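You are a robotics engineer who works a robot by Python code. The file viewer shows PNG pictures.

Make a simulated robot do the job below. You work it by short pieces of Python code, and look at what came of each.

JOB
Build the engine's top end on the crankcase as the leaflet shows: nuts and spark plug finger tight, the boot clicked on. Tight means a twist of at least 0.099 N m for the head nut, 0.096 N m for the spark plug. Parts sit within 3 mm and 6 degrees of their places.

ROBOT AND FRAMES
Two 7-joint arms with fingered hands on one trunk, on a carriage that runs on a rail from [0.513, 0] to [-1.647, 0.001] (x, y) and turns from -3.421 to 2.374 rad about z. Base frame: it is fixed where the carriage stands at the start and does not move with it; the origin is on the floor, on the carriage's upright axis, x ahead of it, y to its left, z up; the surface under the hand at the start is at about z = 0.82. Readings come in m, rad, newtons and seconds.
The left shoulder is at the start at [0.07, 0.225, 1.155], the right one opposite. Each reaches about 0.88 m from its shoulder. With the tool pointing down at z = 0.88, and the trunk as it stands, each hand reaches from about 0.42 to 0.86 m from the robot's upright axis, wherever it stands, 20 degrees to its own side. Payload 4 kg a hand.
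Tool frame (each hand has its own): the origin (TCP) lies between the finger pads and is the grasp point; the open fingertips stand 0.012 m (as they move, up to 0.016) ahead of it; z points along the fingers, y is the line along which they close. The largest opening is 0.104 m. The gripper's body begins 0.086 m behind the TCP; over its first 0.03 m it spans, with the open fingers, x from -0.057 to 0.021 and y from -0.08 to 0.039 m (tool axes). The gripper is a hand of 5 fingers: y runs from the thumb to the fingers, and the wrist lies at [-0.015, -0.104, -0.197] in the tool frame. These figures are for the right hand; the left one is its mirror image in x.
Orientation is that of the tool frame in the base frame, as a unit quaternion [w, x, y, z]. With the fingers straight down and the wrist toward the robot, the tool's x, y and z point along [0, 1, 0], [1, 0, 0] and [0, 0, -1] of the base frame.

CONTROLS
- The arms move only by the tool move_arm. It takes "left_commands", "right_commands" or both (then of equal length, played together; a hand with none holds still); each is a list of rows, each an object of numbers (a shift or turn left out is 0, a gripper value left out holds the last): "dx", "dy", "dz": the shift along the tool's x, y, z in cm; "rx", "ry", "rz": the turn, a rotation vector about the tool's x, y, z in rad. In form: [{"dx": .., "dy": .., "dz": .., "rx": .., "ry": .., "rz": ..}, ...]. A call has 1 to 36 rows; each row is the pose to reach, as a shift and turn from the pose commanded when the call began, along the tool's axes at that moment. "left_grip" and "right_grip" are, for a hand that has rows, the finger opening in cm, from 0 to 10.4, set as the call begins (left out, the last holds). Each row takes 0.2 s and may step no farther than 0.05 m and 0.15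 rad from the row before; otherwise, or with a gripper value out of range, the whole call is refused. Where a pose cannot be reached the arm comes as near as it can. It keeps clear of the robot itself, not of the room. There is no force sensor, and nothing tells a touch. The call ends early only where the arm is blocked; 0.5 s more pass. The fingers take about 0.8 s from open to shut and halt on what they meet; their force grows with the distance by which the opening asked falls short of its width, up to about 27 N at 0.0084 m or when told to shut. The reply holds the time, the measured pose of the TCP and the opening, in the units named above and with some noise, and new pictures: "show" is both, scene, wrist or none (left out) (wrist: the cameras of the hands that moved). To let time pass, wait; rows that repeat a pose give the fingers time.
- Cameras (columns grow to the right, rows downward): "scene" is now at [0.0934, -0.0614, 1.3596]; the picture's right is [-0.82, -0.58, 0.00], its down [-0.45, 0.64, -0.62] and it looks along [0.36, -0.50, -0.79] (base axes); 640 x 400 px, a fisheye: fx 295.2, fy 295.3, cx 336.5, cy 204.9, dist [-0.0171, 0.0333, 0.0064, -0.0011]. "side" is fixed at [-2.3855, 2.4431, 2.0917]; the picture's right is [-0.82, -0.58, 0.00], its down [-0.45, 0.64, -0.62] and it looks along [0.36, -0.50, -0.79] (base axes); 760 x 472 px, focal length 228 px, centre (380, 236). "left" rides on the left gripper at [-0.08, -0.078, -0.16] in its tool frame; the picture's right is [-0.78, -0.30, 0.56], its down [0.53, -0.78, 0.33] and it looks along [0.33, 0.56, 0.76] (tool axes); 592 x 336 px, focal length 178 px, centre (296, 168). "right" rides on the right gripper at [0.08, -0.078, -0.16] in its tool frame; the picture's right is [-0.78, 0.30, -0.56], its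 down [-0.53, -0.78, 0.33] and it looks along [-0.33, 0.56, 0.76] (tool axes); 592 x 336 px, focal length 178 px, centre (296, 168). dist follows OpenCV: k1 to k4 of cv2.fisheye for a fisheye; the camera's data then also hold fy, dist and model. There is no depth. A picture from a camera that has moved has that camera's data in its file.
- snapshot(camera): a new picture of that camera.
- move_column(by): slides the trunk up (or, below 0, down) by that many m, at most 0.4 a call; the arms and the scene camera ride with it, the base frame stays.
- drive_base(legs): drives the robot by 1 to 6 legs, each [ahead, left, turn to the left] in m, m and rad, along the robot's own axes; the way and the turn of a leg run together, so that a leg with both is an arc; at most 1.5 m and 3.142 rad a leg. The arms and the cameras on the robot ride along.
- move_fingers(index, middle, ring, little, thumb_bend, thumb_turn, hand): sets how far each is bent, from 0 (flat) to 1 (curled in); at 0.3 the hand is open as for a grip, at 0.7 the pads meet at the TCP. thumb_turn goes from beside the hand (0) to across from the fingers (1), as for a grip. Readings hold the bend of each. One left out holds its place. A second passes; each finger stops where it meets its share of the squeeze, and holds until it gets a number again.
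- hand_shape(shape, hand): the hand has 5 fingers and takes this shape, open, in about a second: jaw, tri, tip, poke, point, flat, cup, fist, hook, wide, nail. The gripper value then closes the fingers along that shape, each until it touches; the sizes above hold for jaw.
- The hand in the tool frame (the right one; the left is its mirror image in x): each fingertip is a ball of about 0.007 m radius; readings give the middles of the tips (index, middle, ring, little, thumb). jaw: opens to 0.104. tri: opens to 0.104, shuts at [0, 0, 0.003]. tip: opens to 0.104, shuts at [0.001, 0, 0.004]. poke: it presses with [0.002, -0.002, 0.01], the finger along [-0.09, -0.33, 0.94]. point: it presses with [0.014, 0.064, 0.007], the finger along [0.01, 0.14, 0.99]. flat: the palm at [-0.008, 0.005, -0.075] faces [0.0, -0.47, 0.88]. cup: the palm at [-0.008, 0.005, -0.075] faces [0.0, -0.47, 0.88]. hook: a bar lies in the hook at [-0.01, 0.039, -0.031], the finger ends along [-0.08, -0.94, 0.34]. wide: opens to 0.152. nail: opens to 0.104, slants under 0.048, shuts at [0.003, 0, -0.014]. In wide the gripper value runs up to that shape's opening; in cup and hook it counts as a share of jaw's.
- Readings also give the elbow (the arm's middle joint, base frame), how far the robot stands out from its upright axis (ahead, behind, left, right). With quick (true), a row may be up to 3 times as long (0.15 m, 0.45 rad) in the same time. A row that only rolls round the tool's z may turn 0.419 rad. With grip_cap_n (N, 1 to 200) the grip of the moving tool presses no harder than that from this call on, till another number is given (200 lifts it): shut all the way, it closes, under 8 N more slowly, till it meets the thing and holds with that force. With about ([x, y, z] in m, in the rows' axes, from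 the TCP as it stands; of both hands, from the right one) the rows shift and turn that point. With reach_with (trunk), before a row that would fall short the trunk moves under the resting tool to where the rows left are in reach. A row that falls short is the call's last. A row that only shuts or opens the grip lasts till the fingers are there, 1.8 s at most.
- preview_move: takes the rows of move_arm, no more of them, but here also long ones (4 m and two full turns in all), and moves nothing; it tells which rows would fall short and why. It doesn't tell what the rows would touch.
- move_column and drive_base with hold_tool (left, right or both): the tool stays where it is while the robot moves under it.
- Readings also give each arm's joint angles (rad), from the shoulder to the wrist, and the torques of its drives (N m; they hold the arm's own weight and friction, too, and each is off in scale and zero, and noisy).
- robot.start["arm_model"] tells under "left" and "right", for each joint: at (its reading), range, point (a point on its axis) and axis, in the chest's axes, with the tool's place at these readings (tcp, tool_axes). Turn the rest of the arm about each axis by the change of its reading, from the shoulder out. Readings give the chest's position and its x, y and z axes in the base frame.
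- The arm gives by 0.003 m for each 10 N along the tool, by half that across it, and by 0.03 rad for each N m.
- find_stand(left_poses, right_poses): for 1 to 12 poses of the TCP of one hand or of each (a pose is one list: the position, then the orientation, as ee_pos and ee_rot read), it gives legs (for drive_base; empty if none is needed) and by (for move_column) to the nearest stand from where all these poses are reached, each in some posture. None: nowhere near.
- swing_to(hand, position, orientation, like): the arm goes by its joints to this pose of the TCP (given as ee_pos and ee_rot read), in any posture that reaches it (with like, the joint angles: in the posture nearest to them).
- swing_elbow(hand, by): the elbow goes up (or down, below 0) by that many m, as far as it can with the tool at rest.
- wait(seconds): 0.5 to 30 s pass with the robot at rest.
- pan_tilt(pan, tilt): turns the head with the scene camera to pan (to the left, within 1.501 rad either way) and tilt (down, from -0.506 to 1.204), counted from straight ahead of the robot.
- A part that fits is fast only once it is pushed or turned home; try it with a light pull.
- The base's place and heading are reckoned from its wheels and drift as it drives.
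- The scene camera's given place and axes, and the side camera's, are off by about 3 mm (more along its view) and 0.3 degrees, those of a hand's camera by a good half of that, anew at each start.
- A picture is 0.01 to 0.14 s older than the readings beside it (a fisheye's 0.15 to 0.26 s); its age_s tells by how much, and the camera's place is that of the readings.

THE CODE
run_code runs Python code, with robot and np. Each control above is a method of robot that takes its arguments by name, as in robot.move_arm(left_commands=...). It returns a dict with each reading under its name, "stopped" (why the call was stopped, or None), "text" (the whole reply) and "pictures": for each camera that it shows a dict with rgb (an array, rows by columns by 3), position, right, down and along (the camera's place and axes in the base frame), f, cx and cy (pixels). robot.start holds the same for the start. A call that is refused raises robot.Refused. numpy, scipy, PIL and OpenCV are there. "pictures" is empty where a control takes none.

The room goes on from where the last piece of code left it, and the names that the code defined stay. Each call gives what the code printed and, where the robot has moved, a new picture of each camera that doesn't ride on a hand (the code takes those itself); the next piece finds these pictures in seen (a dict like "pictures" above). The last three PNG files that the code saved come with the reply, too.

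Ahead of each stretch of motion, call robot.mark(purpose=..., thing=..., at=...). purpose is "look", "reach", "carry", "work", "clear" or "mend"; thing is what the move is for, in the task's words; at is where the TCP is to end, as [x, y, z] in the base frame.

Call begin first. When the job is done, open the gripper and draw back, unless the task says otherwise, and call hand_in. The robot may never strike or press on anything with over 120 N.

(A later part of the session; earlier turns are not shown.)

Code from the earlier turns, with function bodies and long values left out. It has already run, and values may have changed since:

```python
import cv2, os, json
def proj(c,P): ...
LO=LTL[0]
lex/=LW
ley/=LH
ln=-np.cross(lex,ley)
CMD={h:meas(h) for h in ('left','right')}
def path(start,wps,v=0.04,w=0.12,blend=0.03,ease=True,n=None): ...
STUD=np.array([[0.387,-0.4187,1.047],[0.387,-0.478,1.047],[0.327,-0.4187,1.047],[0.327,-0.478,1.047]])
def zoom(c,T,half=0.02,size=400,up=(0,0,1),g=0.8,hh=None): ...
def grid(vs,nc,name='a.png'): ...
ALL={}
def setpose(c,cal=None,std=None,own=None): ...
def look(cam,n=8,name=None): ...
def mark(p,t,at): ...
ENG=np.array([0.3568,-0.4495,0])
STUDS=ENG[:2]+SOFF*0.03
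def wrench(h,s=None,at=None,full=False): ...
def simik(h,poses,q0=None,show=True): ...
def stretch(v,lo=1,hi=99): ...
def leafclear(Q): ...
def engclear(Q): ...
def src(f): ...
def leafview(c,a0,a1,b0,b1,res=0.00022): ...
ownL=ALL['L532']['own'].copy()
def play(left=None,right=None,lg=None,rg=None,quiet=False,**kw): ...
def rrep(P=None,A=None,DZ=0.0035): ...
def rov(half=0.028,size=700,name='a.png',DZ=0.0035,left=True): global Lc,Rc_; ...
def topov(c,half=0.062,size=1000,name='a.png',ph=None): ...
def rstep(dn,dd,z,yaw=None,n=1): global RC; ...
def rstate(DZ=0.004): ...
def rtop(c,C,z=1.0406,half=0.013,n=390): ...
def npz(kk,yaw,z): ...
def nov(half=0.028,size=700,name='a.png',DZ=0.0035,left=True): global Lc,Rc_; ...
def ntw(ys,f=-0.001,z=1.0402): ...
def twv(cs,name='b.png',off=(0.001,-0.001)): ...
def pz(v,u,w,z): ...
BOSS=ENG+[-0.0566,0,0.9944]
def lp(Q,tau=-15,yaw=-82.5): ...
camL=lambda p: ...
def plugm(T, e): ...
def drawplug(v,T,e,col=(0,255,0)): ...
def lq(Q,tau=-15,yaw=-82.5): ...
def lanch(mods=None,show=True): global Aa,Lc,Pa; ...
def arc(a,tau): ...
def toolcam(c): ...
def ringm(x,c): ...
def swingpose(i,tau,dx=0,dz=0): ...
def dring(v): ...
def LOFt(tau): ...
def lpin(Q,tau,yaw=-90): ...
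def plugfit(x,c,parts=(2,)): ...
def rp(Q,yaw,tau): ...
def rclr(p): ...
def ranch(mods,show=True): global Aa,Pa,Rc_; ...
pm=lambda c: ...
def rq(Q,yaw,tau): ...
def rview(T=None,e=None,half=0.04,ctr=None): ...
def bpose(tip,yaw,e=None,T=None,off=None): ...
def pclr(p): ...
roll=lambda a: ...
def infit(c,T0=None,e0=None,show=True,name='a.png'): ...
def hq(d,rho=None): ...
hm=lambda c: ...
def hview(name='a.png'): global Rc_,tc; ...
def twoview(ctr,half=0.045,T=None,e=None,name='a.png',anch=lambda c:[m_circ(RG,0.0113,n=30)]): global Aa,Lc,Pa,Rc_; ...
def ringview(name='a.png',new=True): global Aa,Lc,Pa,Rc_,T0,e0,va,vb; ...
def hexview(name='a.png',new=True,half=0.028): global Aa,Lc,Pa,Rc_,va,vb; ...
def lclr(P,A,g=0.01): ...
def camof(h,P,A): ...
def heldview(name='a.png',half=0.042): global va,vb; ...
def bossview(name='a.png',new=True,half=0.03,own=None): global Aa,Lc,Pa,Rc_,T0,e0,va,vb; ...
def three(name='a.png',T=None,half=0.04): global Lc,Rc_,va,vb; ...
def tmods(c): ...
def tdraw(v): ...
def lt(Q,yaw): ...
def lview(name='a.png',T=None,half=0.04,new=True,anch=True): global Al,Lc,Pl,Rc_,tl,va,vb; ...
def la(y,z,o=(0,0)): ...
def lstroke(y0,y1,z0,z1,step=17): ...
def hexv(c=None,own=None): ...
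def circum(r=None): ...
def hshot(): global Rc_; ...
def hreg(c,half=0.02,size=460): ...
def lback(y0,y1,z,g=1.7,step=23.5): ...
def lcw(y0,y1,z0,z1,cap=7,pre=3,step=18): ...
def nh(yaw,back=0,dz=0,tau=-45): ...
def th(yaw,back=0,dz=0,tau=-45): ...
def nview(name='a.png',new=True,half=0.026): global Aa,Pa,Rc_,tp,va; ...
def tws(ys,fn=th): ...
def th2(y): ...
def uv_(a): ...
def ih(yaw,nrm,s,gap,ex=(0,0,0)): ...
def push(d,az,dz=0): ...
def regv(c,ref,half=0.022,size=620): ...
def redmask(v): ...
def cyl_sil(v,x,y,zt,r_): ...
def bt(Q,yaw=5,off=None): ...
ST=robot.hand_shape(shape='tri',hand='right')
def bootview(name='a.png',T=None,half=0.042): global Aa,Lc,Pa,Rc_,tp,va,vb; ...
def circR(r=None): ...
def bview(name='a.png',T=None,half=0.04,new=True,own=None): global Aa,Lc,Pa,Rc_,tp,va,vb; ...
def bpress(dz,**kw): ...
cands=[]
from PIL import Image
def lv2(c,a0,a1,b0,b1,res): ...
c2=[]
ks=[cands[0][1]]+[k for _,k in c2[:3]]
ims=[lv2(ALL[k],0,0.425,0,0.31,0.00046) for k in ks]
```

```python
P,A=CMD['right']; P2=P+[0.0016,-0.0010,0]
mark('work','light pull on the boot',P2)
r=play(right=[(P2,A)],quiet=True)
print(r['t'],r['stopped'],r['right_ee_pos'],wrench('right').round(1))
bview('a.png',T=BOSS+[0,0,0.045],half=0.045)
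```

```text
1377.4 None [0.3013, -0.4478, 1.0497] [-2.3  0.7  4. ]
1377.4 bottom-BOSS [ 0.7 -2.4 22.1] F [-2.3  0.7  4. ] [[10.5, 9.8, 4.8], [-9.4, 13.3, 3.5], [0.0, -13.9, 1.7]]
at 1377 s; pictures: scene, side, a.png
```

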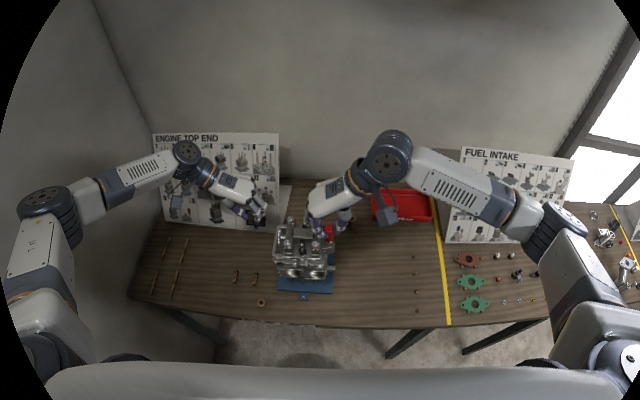

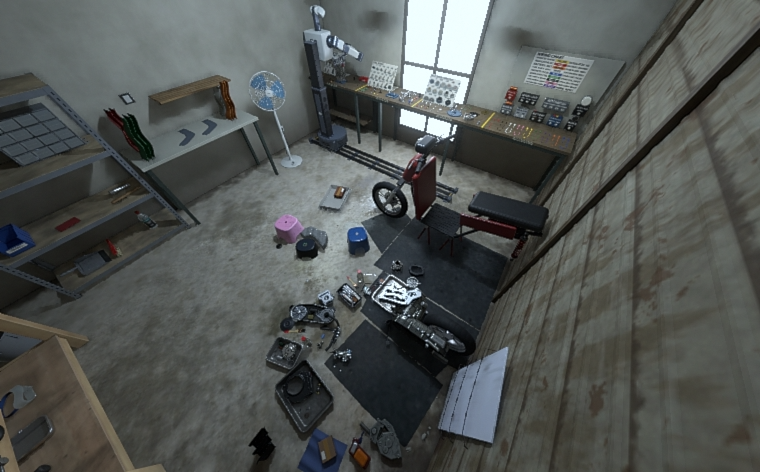

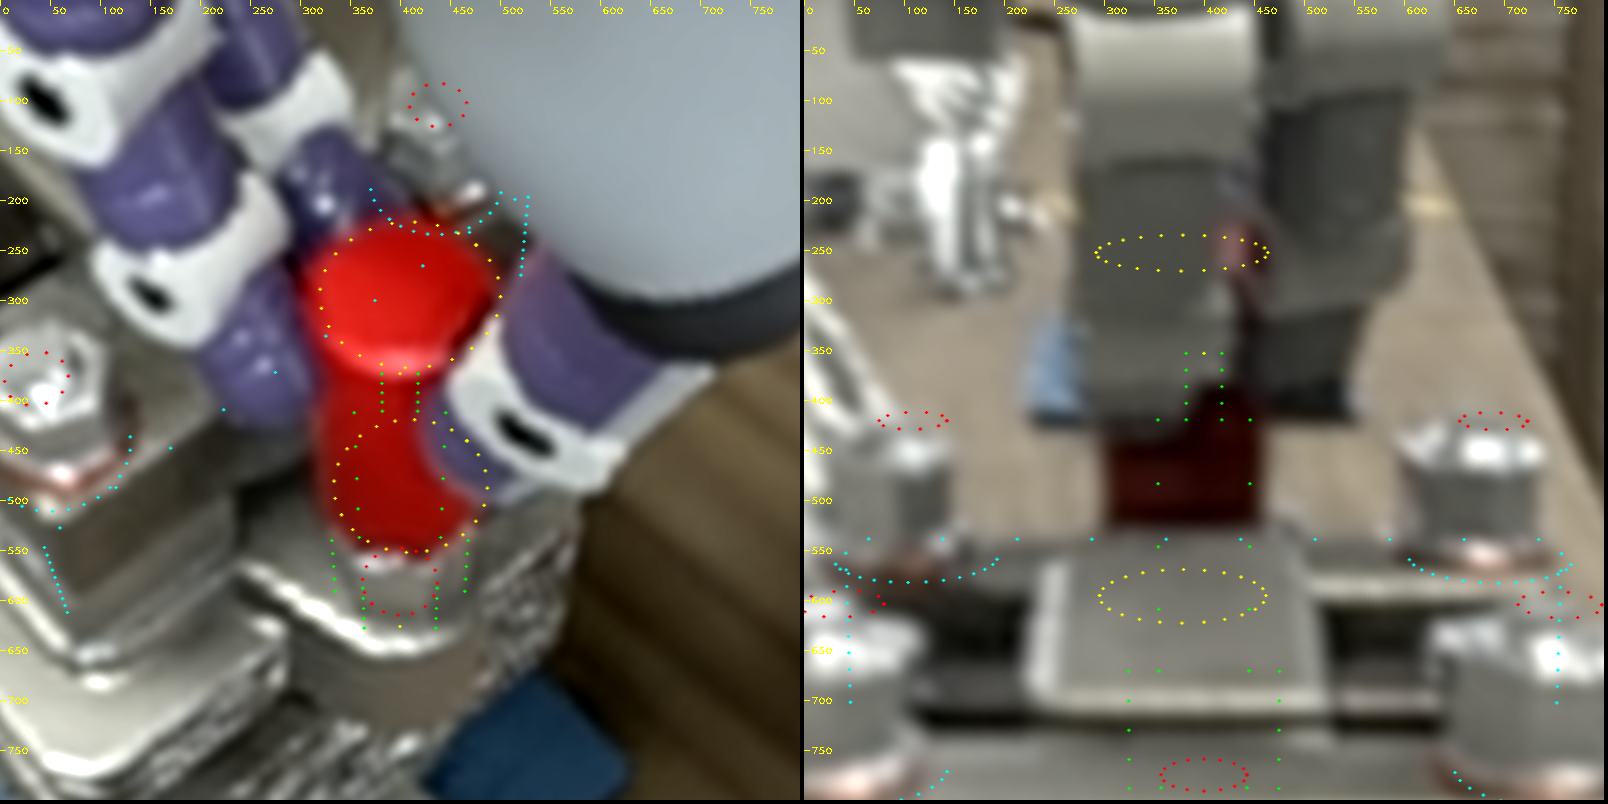

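```python
P,A=CMD['right']; P2=P+[0.0012,-0.0004,0.0005]
r=play(right=[(P2,A)],quiet=True)
print(r['t'],r['stopped'],r['right_ee_pos'],wrench('right').round(1),wrench('right',full=True).round(2))
bview('a.png',T=BOSS+[0,0,0.045],half=0.045)
```

```text
1377.9 None [0.3018, -0.4481, 1.0499] [ 0.  -0.6  7.7] [ 1.73 -1.88  7.83  0.27  0.4   0.21]
1377.9 bottom-BOSS [ 1.2 -2.7 22.4] F [ 0.  -0.6  7.7] [[10.5, 9.8, 4.8], [-9.4, 13.3, 3.5], [0.0, -13.9, 1.7]]
at 1378 s; pictures: scene, side, a.png
```

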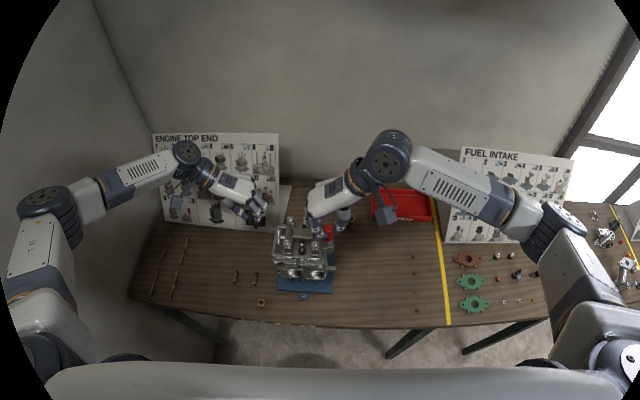

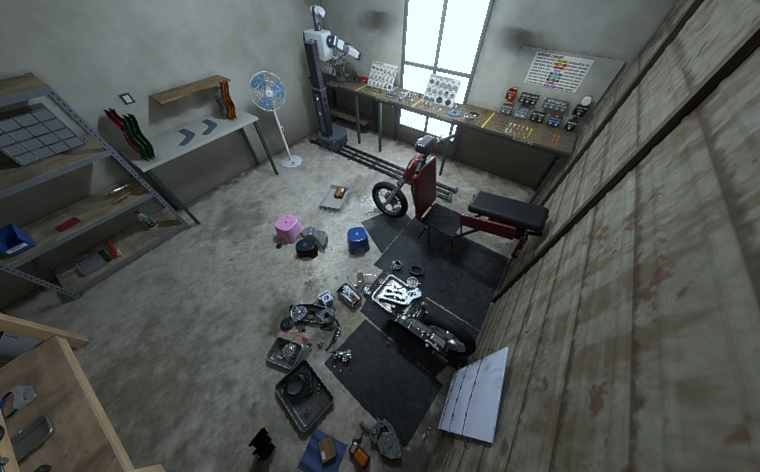

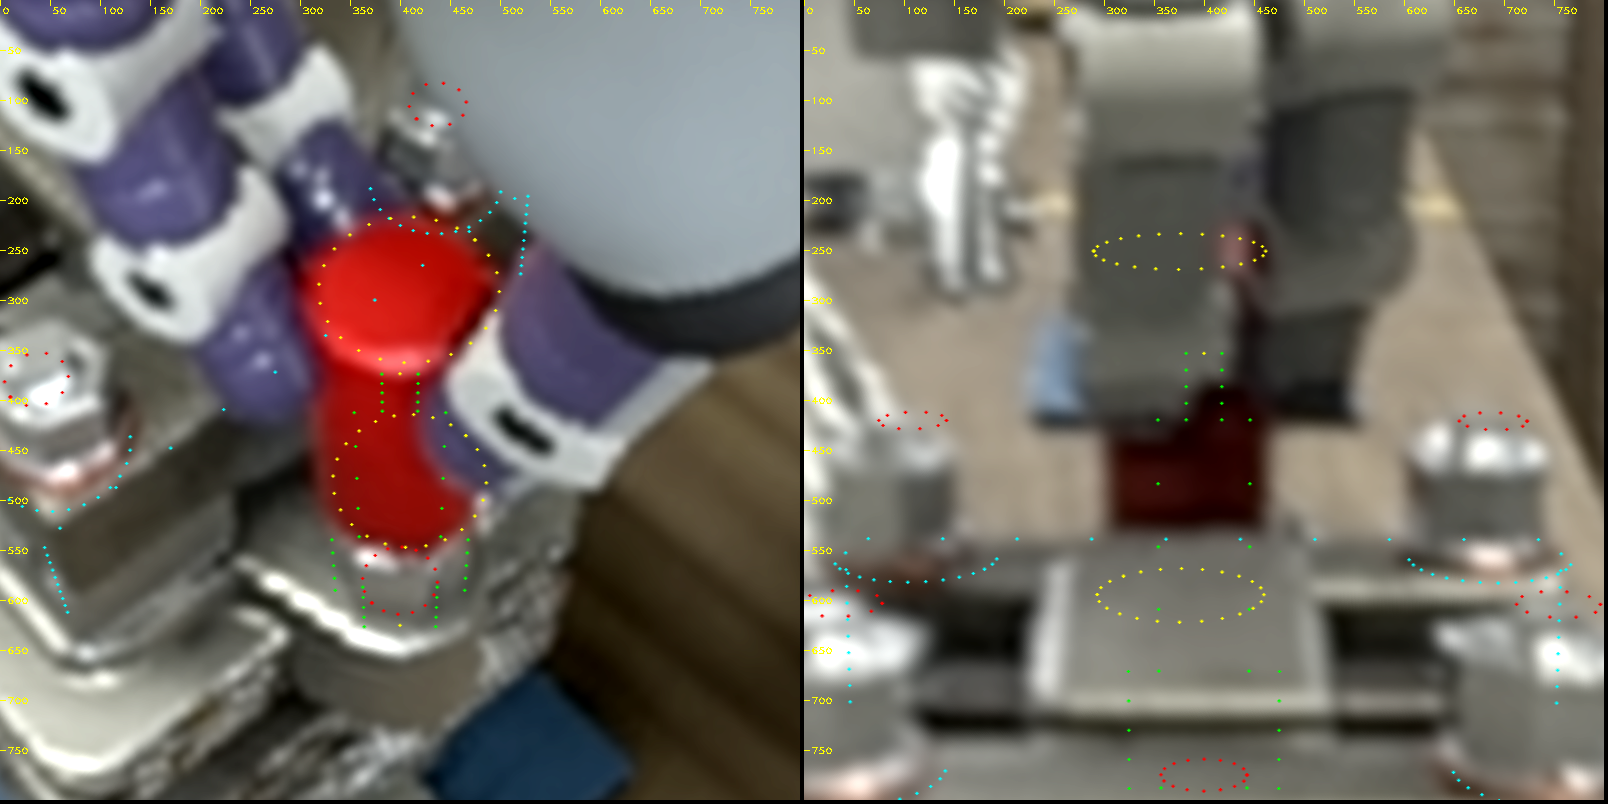

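```python
print(STUD,STUDS,ST['right_finger_gap'],ST['right_fingertips'])
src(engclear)
P,A=CMD['right']; Pn=np.array([0.3014,-0.4482,1.0495])
S_=np.array([np.array(s)[:2] for s in (STUDS.values() if isinstance(STUDS,dict) else STUDS)])
for g in (0.0,0.004,0.006,0.009):
    tips=np.array(ST['right_fingertips'])[[0,1,4]]+np.array([[0,g,0],[0,g,0],[0,-g,0]])
    Q=Pn+tips@A.T
    print(g,Q.round(4).tolist(),[round(float(np.linalg.norm(S_-q[:2],axis=1).min()),4) for q in Q])
```

```text
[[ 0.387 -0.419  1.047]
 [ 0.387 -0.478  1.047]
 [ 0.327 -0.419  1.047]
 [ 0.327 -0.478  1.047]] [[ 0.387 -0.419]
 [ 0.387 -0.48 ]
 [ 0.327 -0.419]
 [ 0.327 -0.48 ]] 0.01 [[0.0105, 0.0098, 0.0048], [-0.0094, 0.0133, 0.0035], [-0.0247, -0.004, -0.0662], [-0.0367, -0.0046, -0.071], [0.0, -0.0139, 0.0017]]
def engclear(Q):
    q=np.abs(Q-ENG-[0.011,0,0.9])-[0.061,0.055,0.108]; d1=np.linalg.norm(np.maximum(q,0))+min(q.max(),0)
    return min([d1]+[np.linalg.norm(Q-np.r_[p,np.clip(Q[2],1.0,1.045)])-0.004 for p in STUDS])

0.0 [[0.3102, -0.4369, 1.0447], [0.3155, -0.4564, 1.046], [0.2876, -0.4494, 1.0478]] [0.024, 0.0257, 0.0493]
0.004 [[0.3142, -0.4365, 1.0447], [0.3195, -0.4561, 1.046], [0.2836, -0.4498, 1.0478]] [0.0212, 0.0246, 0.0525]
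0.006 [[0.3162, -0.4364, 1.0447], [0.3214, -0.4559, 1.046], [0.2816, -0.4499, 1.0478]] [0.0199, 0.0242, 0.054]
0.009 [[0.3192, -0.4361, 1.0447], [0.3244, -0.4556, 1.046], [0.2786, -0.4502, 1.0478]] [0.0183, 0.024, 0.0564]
at 1378 s; pictures: none, as the robot has not moved
```

```python
P,A=CMD['right']; Pn=np.array([0.3012,-0.4481,1.0485])
mark('work','the boot, ease off the pull',Pn)
r=play(right=[((P+Pn)/2,A),(Pn,A)],quiet=True)
print(r['t'],r['stopped'],r['right_ee_pos'],wrench('right').round(1))
bview('b.png',T=BOSS+[0,0,0.045],half=0.045)
# plan the retreat
RW=[(Pn+[0,0,0.05],A),(np.array([0.17,-0.45,1.11]),A)]
pr=path((Pn,A),RW,0.03,0.12); simik('right',pr)
LW=[(np.array([0.56,-0.47,1.06]),CMD['left'][1])]
pl=path(CMD['left'],LW,0.03,0.12,n=len(pr)); simik('left',pl)
print([np.round(lclr(*p)[:2],3).tolist() for p in pl]); print([round(min(leafclear(q) for q in lclr(*p)[2]),3) for p in pl]); print(ST['left_elbow'])
```

```text
1378.5 None [0.3013, -0.4481, 1.0507] [ 3.8 -1.5 -3.1]
1378.5 bottom-BOSS [ 2.5 -2.7 20.6] F [ 3.8 -1.5 -3.1] [[8.9, 9.6, 3.9], [-9.4, 13.3, 3.5], [0.4, -15.4, 2.8]]
[[ 1.002  0.51  -1.221  1.814  1.389 -1.143 -0.482 -0.093 -0.345  1.218]
 [ 1.035  0.522 -1.2    1.841  1.419 -1.176 -0.459 -0.097 -0.349  1.228]
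 [ 1.049  0.559 -1.178  1.87   1.452 -1.196 -0.463 -0.108 -0.347  1.235]
 [ 1.044  0.621 -1.156  1.898  1.49  -1.205 -0.496 -0.127 -0.337  1.24 ]
 [ 1.033  0.69  -1.133  1.922  1.531 -1.211 -0.542 -0.147 -0.325  1.244]
 [ 1.021  0.758 -1.11   1.94   1.574 -1.217 -0.593 -0.166 -0.312  1.249]
 [ 1.008  0.825 -1.086  1.952  1.62  -1.224 -0.648 -0.183 -0.298  1.255]
 [ 1.002  0.858 -1.074  1.955  1.643 -1.227 -0.677 -0.192 -0.291  1.258]] [ 1.002  0.858 -1.074  1.955  1.643 -1.227 -0.677 -0.192 -0.291  1.258]
[[ 1.24   0.863 -1.712  1.299  2.388 -1.019 -1.691  0.75  -0.274  1.298]
 [ 1.259  0.906 -1.713  1.348  2.382 -1.024 -1.676  0.759 -0.265  1.306]
 [ 1.277  0.948 -1.715  1.394  2.377 -1.033 -1.661  0.768 -0.256  1.313]
 [ 1.296  0.989 -1.715  1.436  2.373 -1.043 -1.648  0.776 -0.246  1.32 ]
 [ 1.314  1.029 -1.714  1.476  2.369 -1.056 -1.636  0.784 -0.236  1.326]
 [ 1.333  1.069 -1.713  1.513  2.365 -1.072 -1.624  0.791 -0.226  1.332]
 [ 1.352  1.108 -1.71   1.547  2.363 -1.089 -1.614  0.797 -0.215  1.338]
 [ 1.361  1.128 -1.709  1.563  2.361 -1.099 -1.608  0.8   -0.21   1.341]] [ 1.361  1.128 -1.709  1.563  2.361 -1.099 -1.608  0.8   -0.21   1.341]
[[0.04, 0.153], [0.049, 0.164], [0.061, 0.176], [0.073, 0.187], [0.086, 0.199], [0.099, 0.21], [0.112, 0.222], [0.119, 0.227]]
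[np.float64(0.105), np.float64(0.118), np.float64(0.131), np.float64(0.144), np.float64(0.156), np.float64(0.169), np.float64(0.182), np.float64(0.189)]
[0.7434, -0.2802, 1.2927]
at 1379 s; pictures: scene, side, b.png
```

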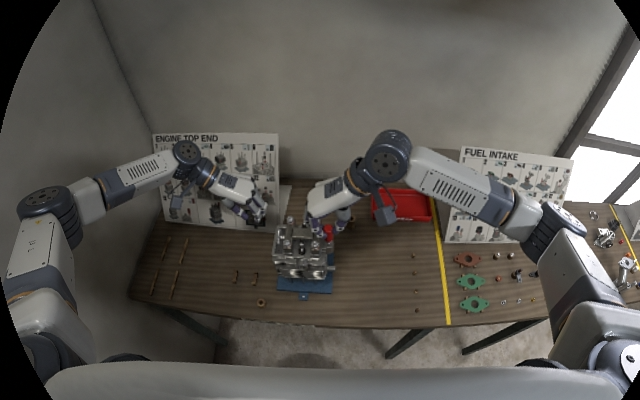

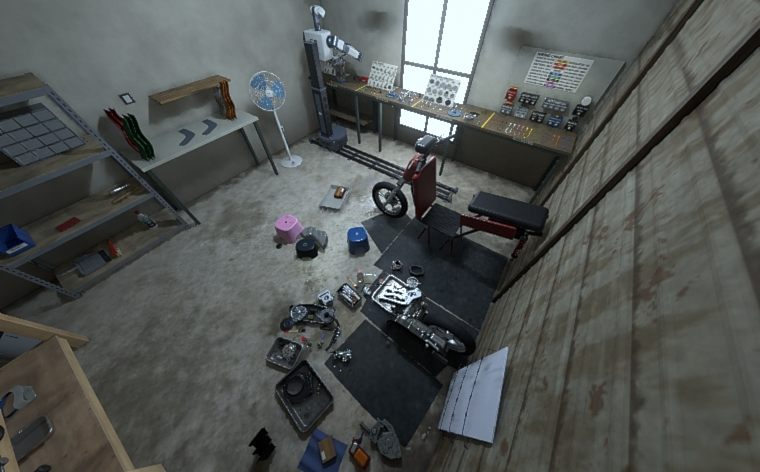

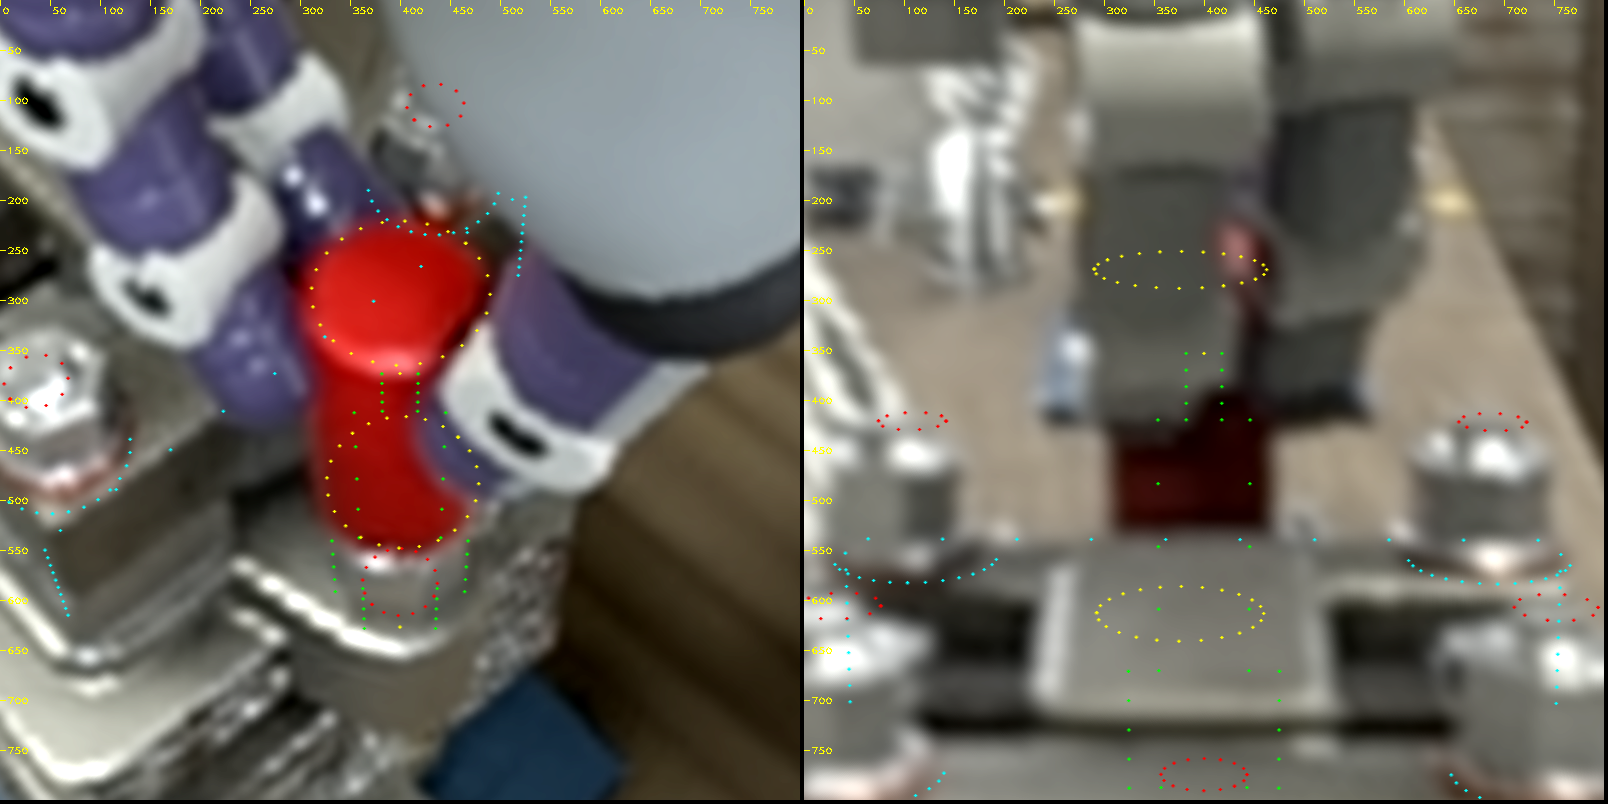

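```python
P,A=CMD['right']; E=np.array([0.18,-0.46,1.095])
mark('clear','the boot',E)
r=play(right=[(P+[-0.0005,0,0.001],A)]*3,rg=3.2,quiet=True)
print(r['t'],r['stopped'],r['right_finger_gap'],wrench('right').round(1),(np.array(r['right_fingertips'])[[0,1,4]]*1000).round(1).tolist())
Lmid=None
if not r['stopped'] and r['right_finger_gap']>0.026:
    P=CMD['right'][0]
    pr=path(CMD['right'],[(P+[0,0,0.046],A),(E,A)],0.03,0.12,blend=0.012)
    pl=path(CMD['left'],[(np.array([0.55,-0.49,1.02]),CMD['left'][1])],0.03,0.12,n=len(pr))
    print([ (p[0]).round(3).tolist() for p in pr])
    r=play(left=pl,right=pr,quiet=True)
    print(r['t'],r['stopped'],r['right_ee_pos'],r['left_ee_pos'],wrench('right').round(1),wrench('left').round(1),r['left_elbow'])
Rf=look('right',20); Lfin=look('left',20); Lfin['own']=ownL.copy(); setpose(Lfin); Sf=look('scene',20)
vs=[stretch(zoom(c,np.r_[ENG[:2],0.99],0.10,620),0.5,99.5) for c in (Rf,Lfin,Sf)]+[stretch(zoom(c,BOSS+[0,0,0.035],0.045,620),0.5,99.5) for c in (Rf,Lfin,Sf)]
grid(vs,3,'a.png')
```

```text
1379.6 None 0.0336 [-0.6  0.2  0.1] [[8.8, 24.2, 4.1], [-8.9, 24.2, 4.4], [-0.2, -26.1, 2.4]]
[[0.301, -0.448, 1.063], [0.299, -0.448, 1.09], [0.277, -0.45, 1.095], [0.249, -0.453, 1.095], [0.222, -0.456, 1.095], [0.194, -0.459, 1.095], [0.18, -0.46, 1.095]]
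1381.5 None [0.182, -0.4598, 1.0954] [0.5485, -0.4873, 1.0183] [-0.9  0.5  0.5] [0.4 0.3 0.5] [0.7837, -0.2371, 1.3192]
at 1381 s; pictures: scene, side, a.png
```

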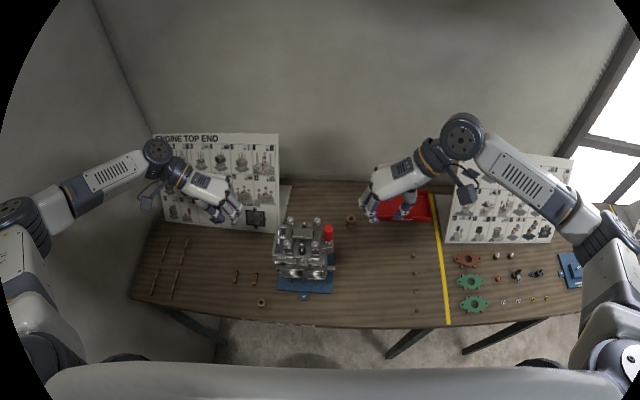

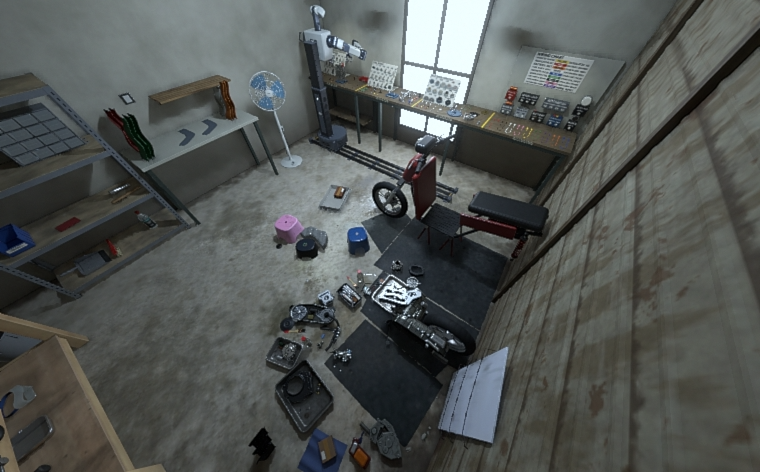

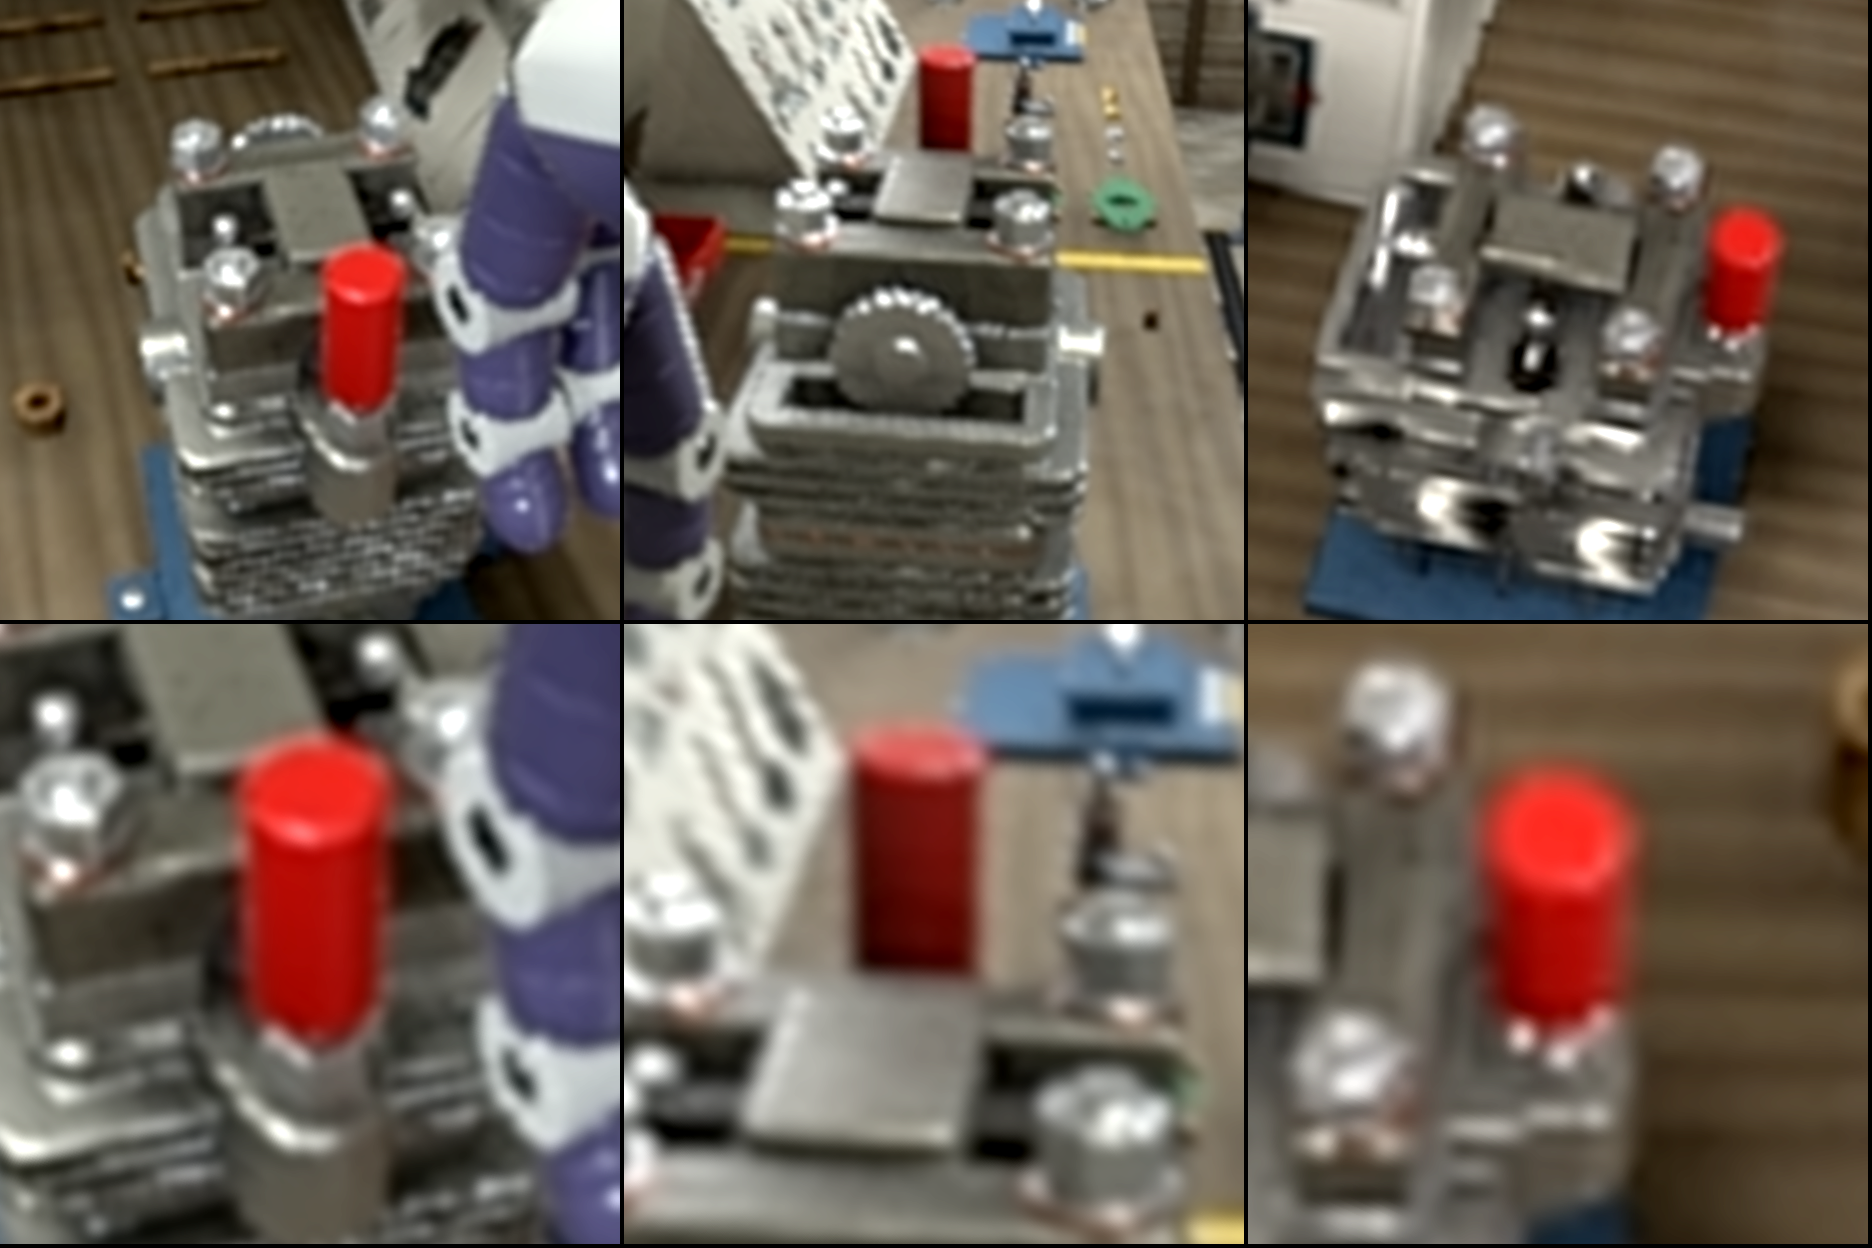

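```python
def topv(c,x0=0.95,x1=-0.45,y0=-0.80,y1=-0.28,res=0.00078):
    X,Y=np.meshgrid(np.arange(x0,x1,-res),np.arange(y0,y1,res)); P=np.stack([X,Y,np.full_like(X,0.8206)],-1)
    uv=proj(c,P).astype(np.float32); a=cv2.remap(np.asarray(c['rgb'],np.float32),uv[...,0],uv[...,1],cv2.INTER_LANCZOS4)
    return np.clip(255*(np.clip(a,0,255)/255)**0.75,0,255).astype(np.uint8)
Image.fromarray(np.vstack([topv(ALL['S1']),topv(Sf)])).save('a.png')
Image.fromarray(np.vstack([topv(ALL['S2']),topv(ALL['S3'])])).save('b.png')
```

```text
at 1381 s; pictures: a.png, b.png
```

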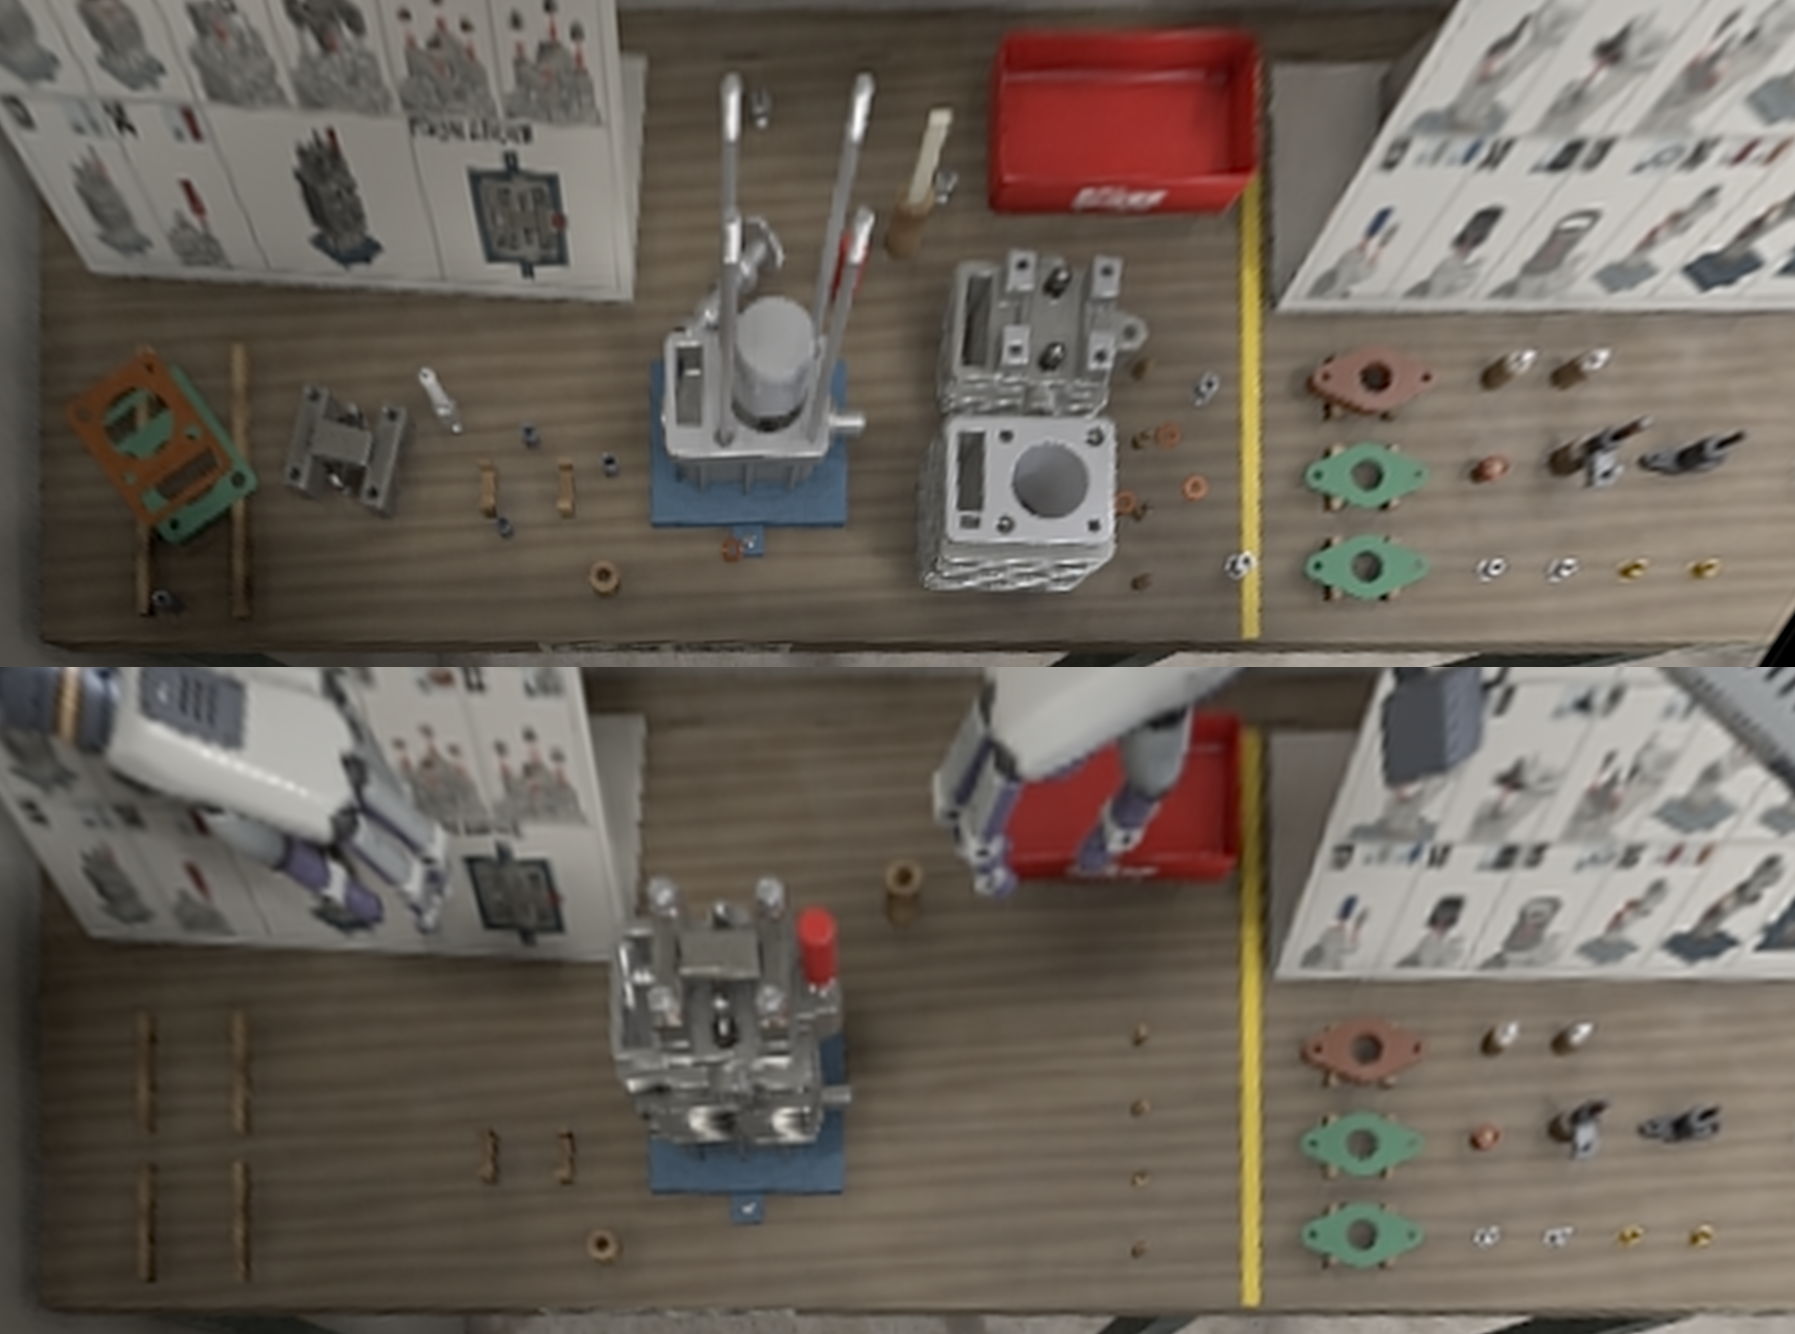

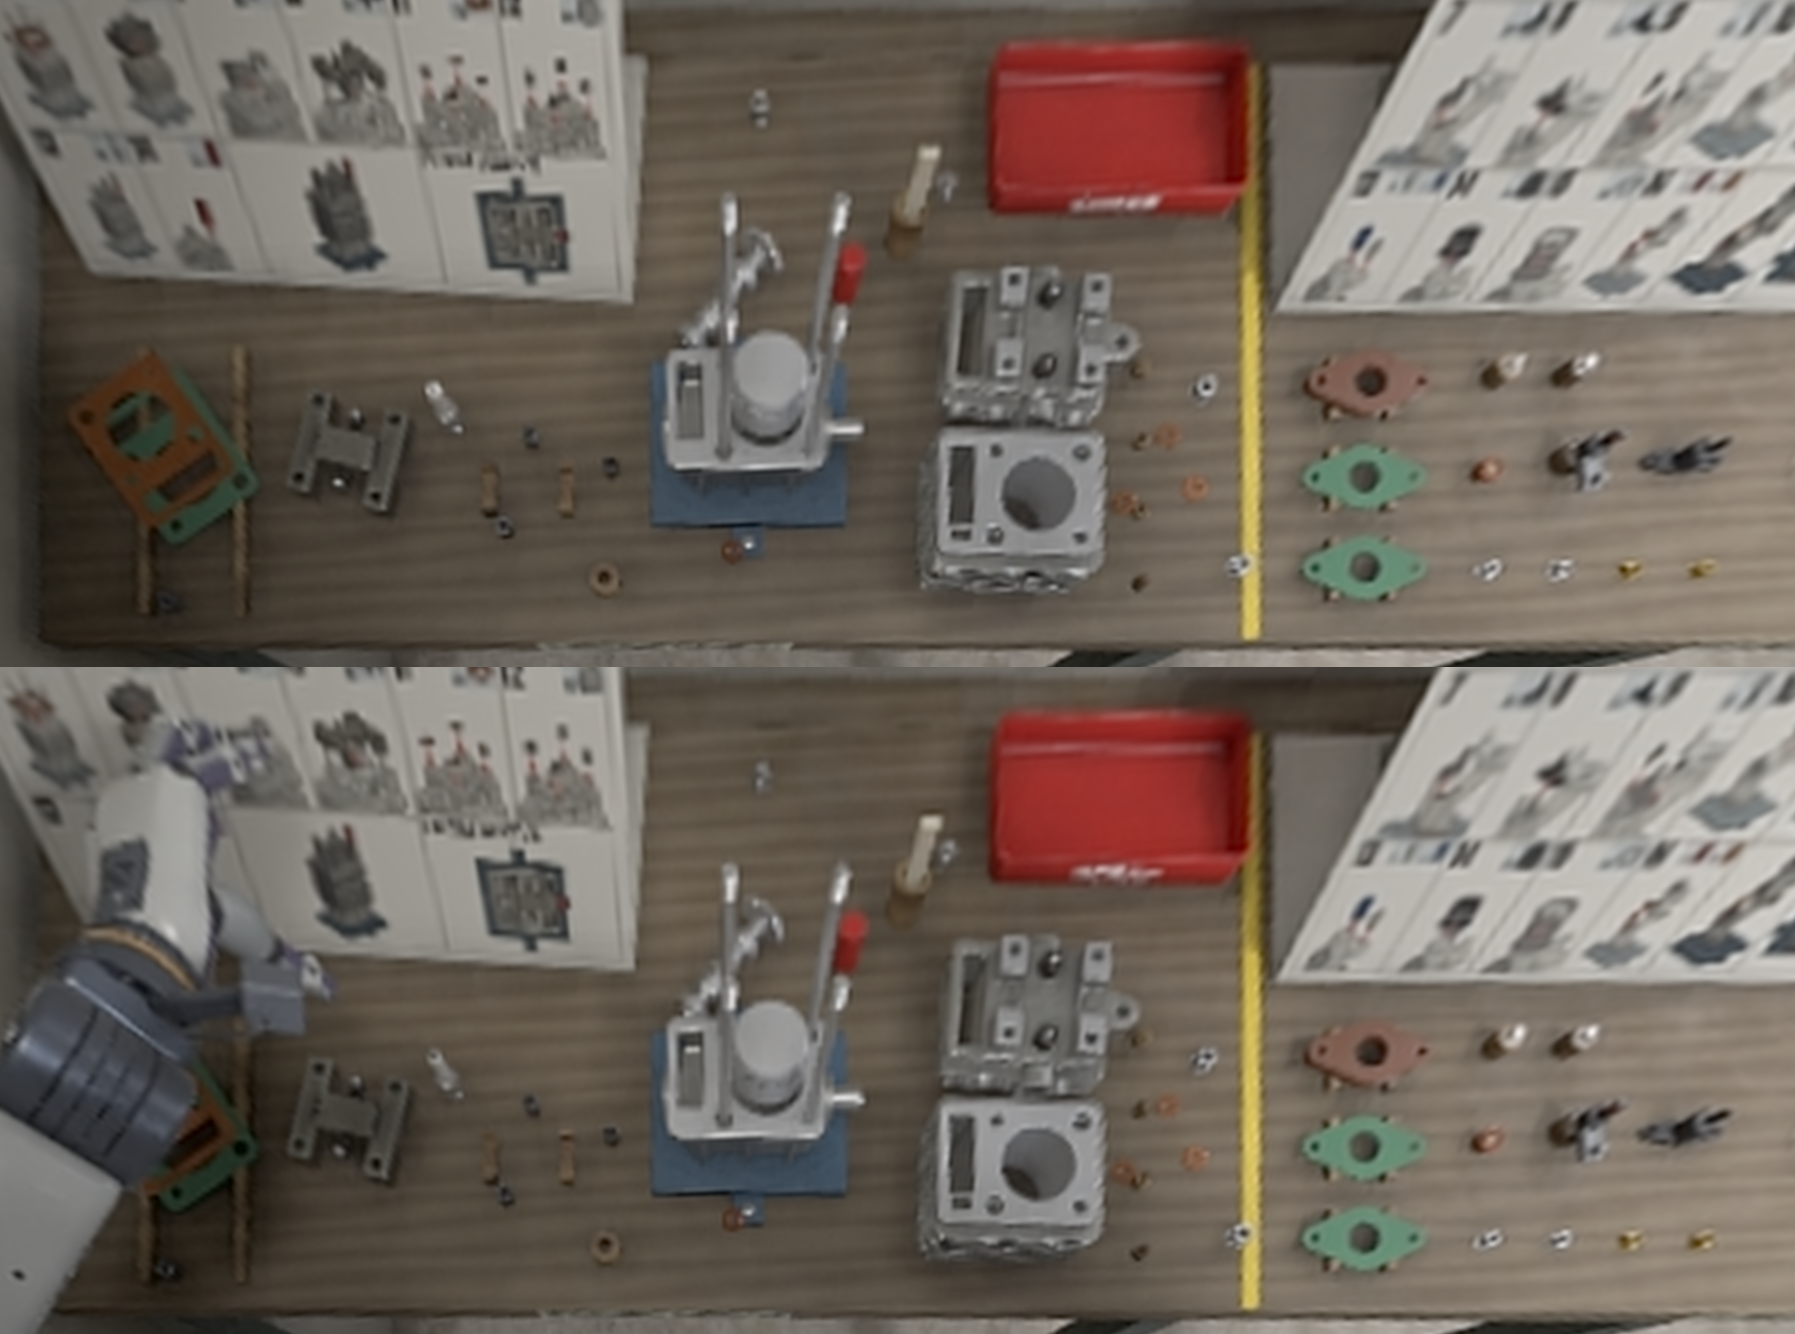

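Request:
hand_in()

```text
Handed in.
```

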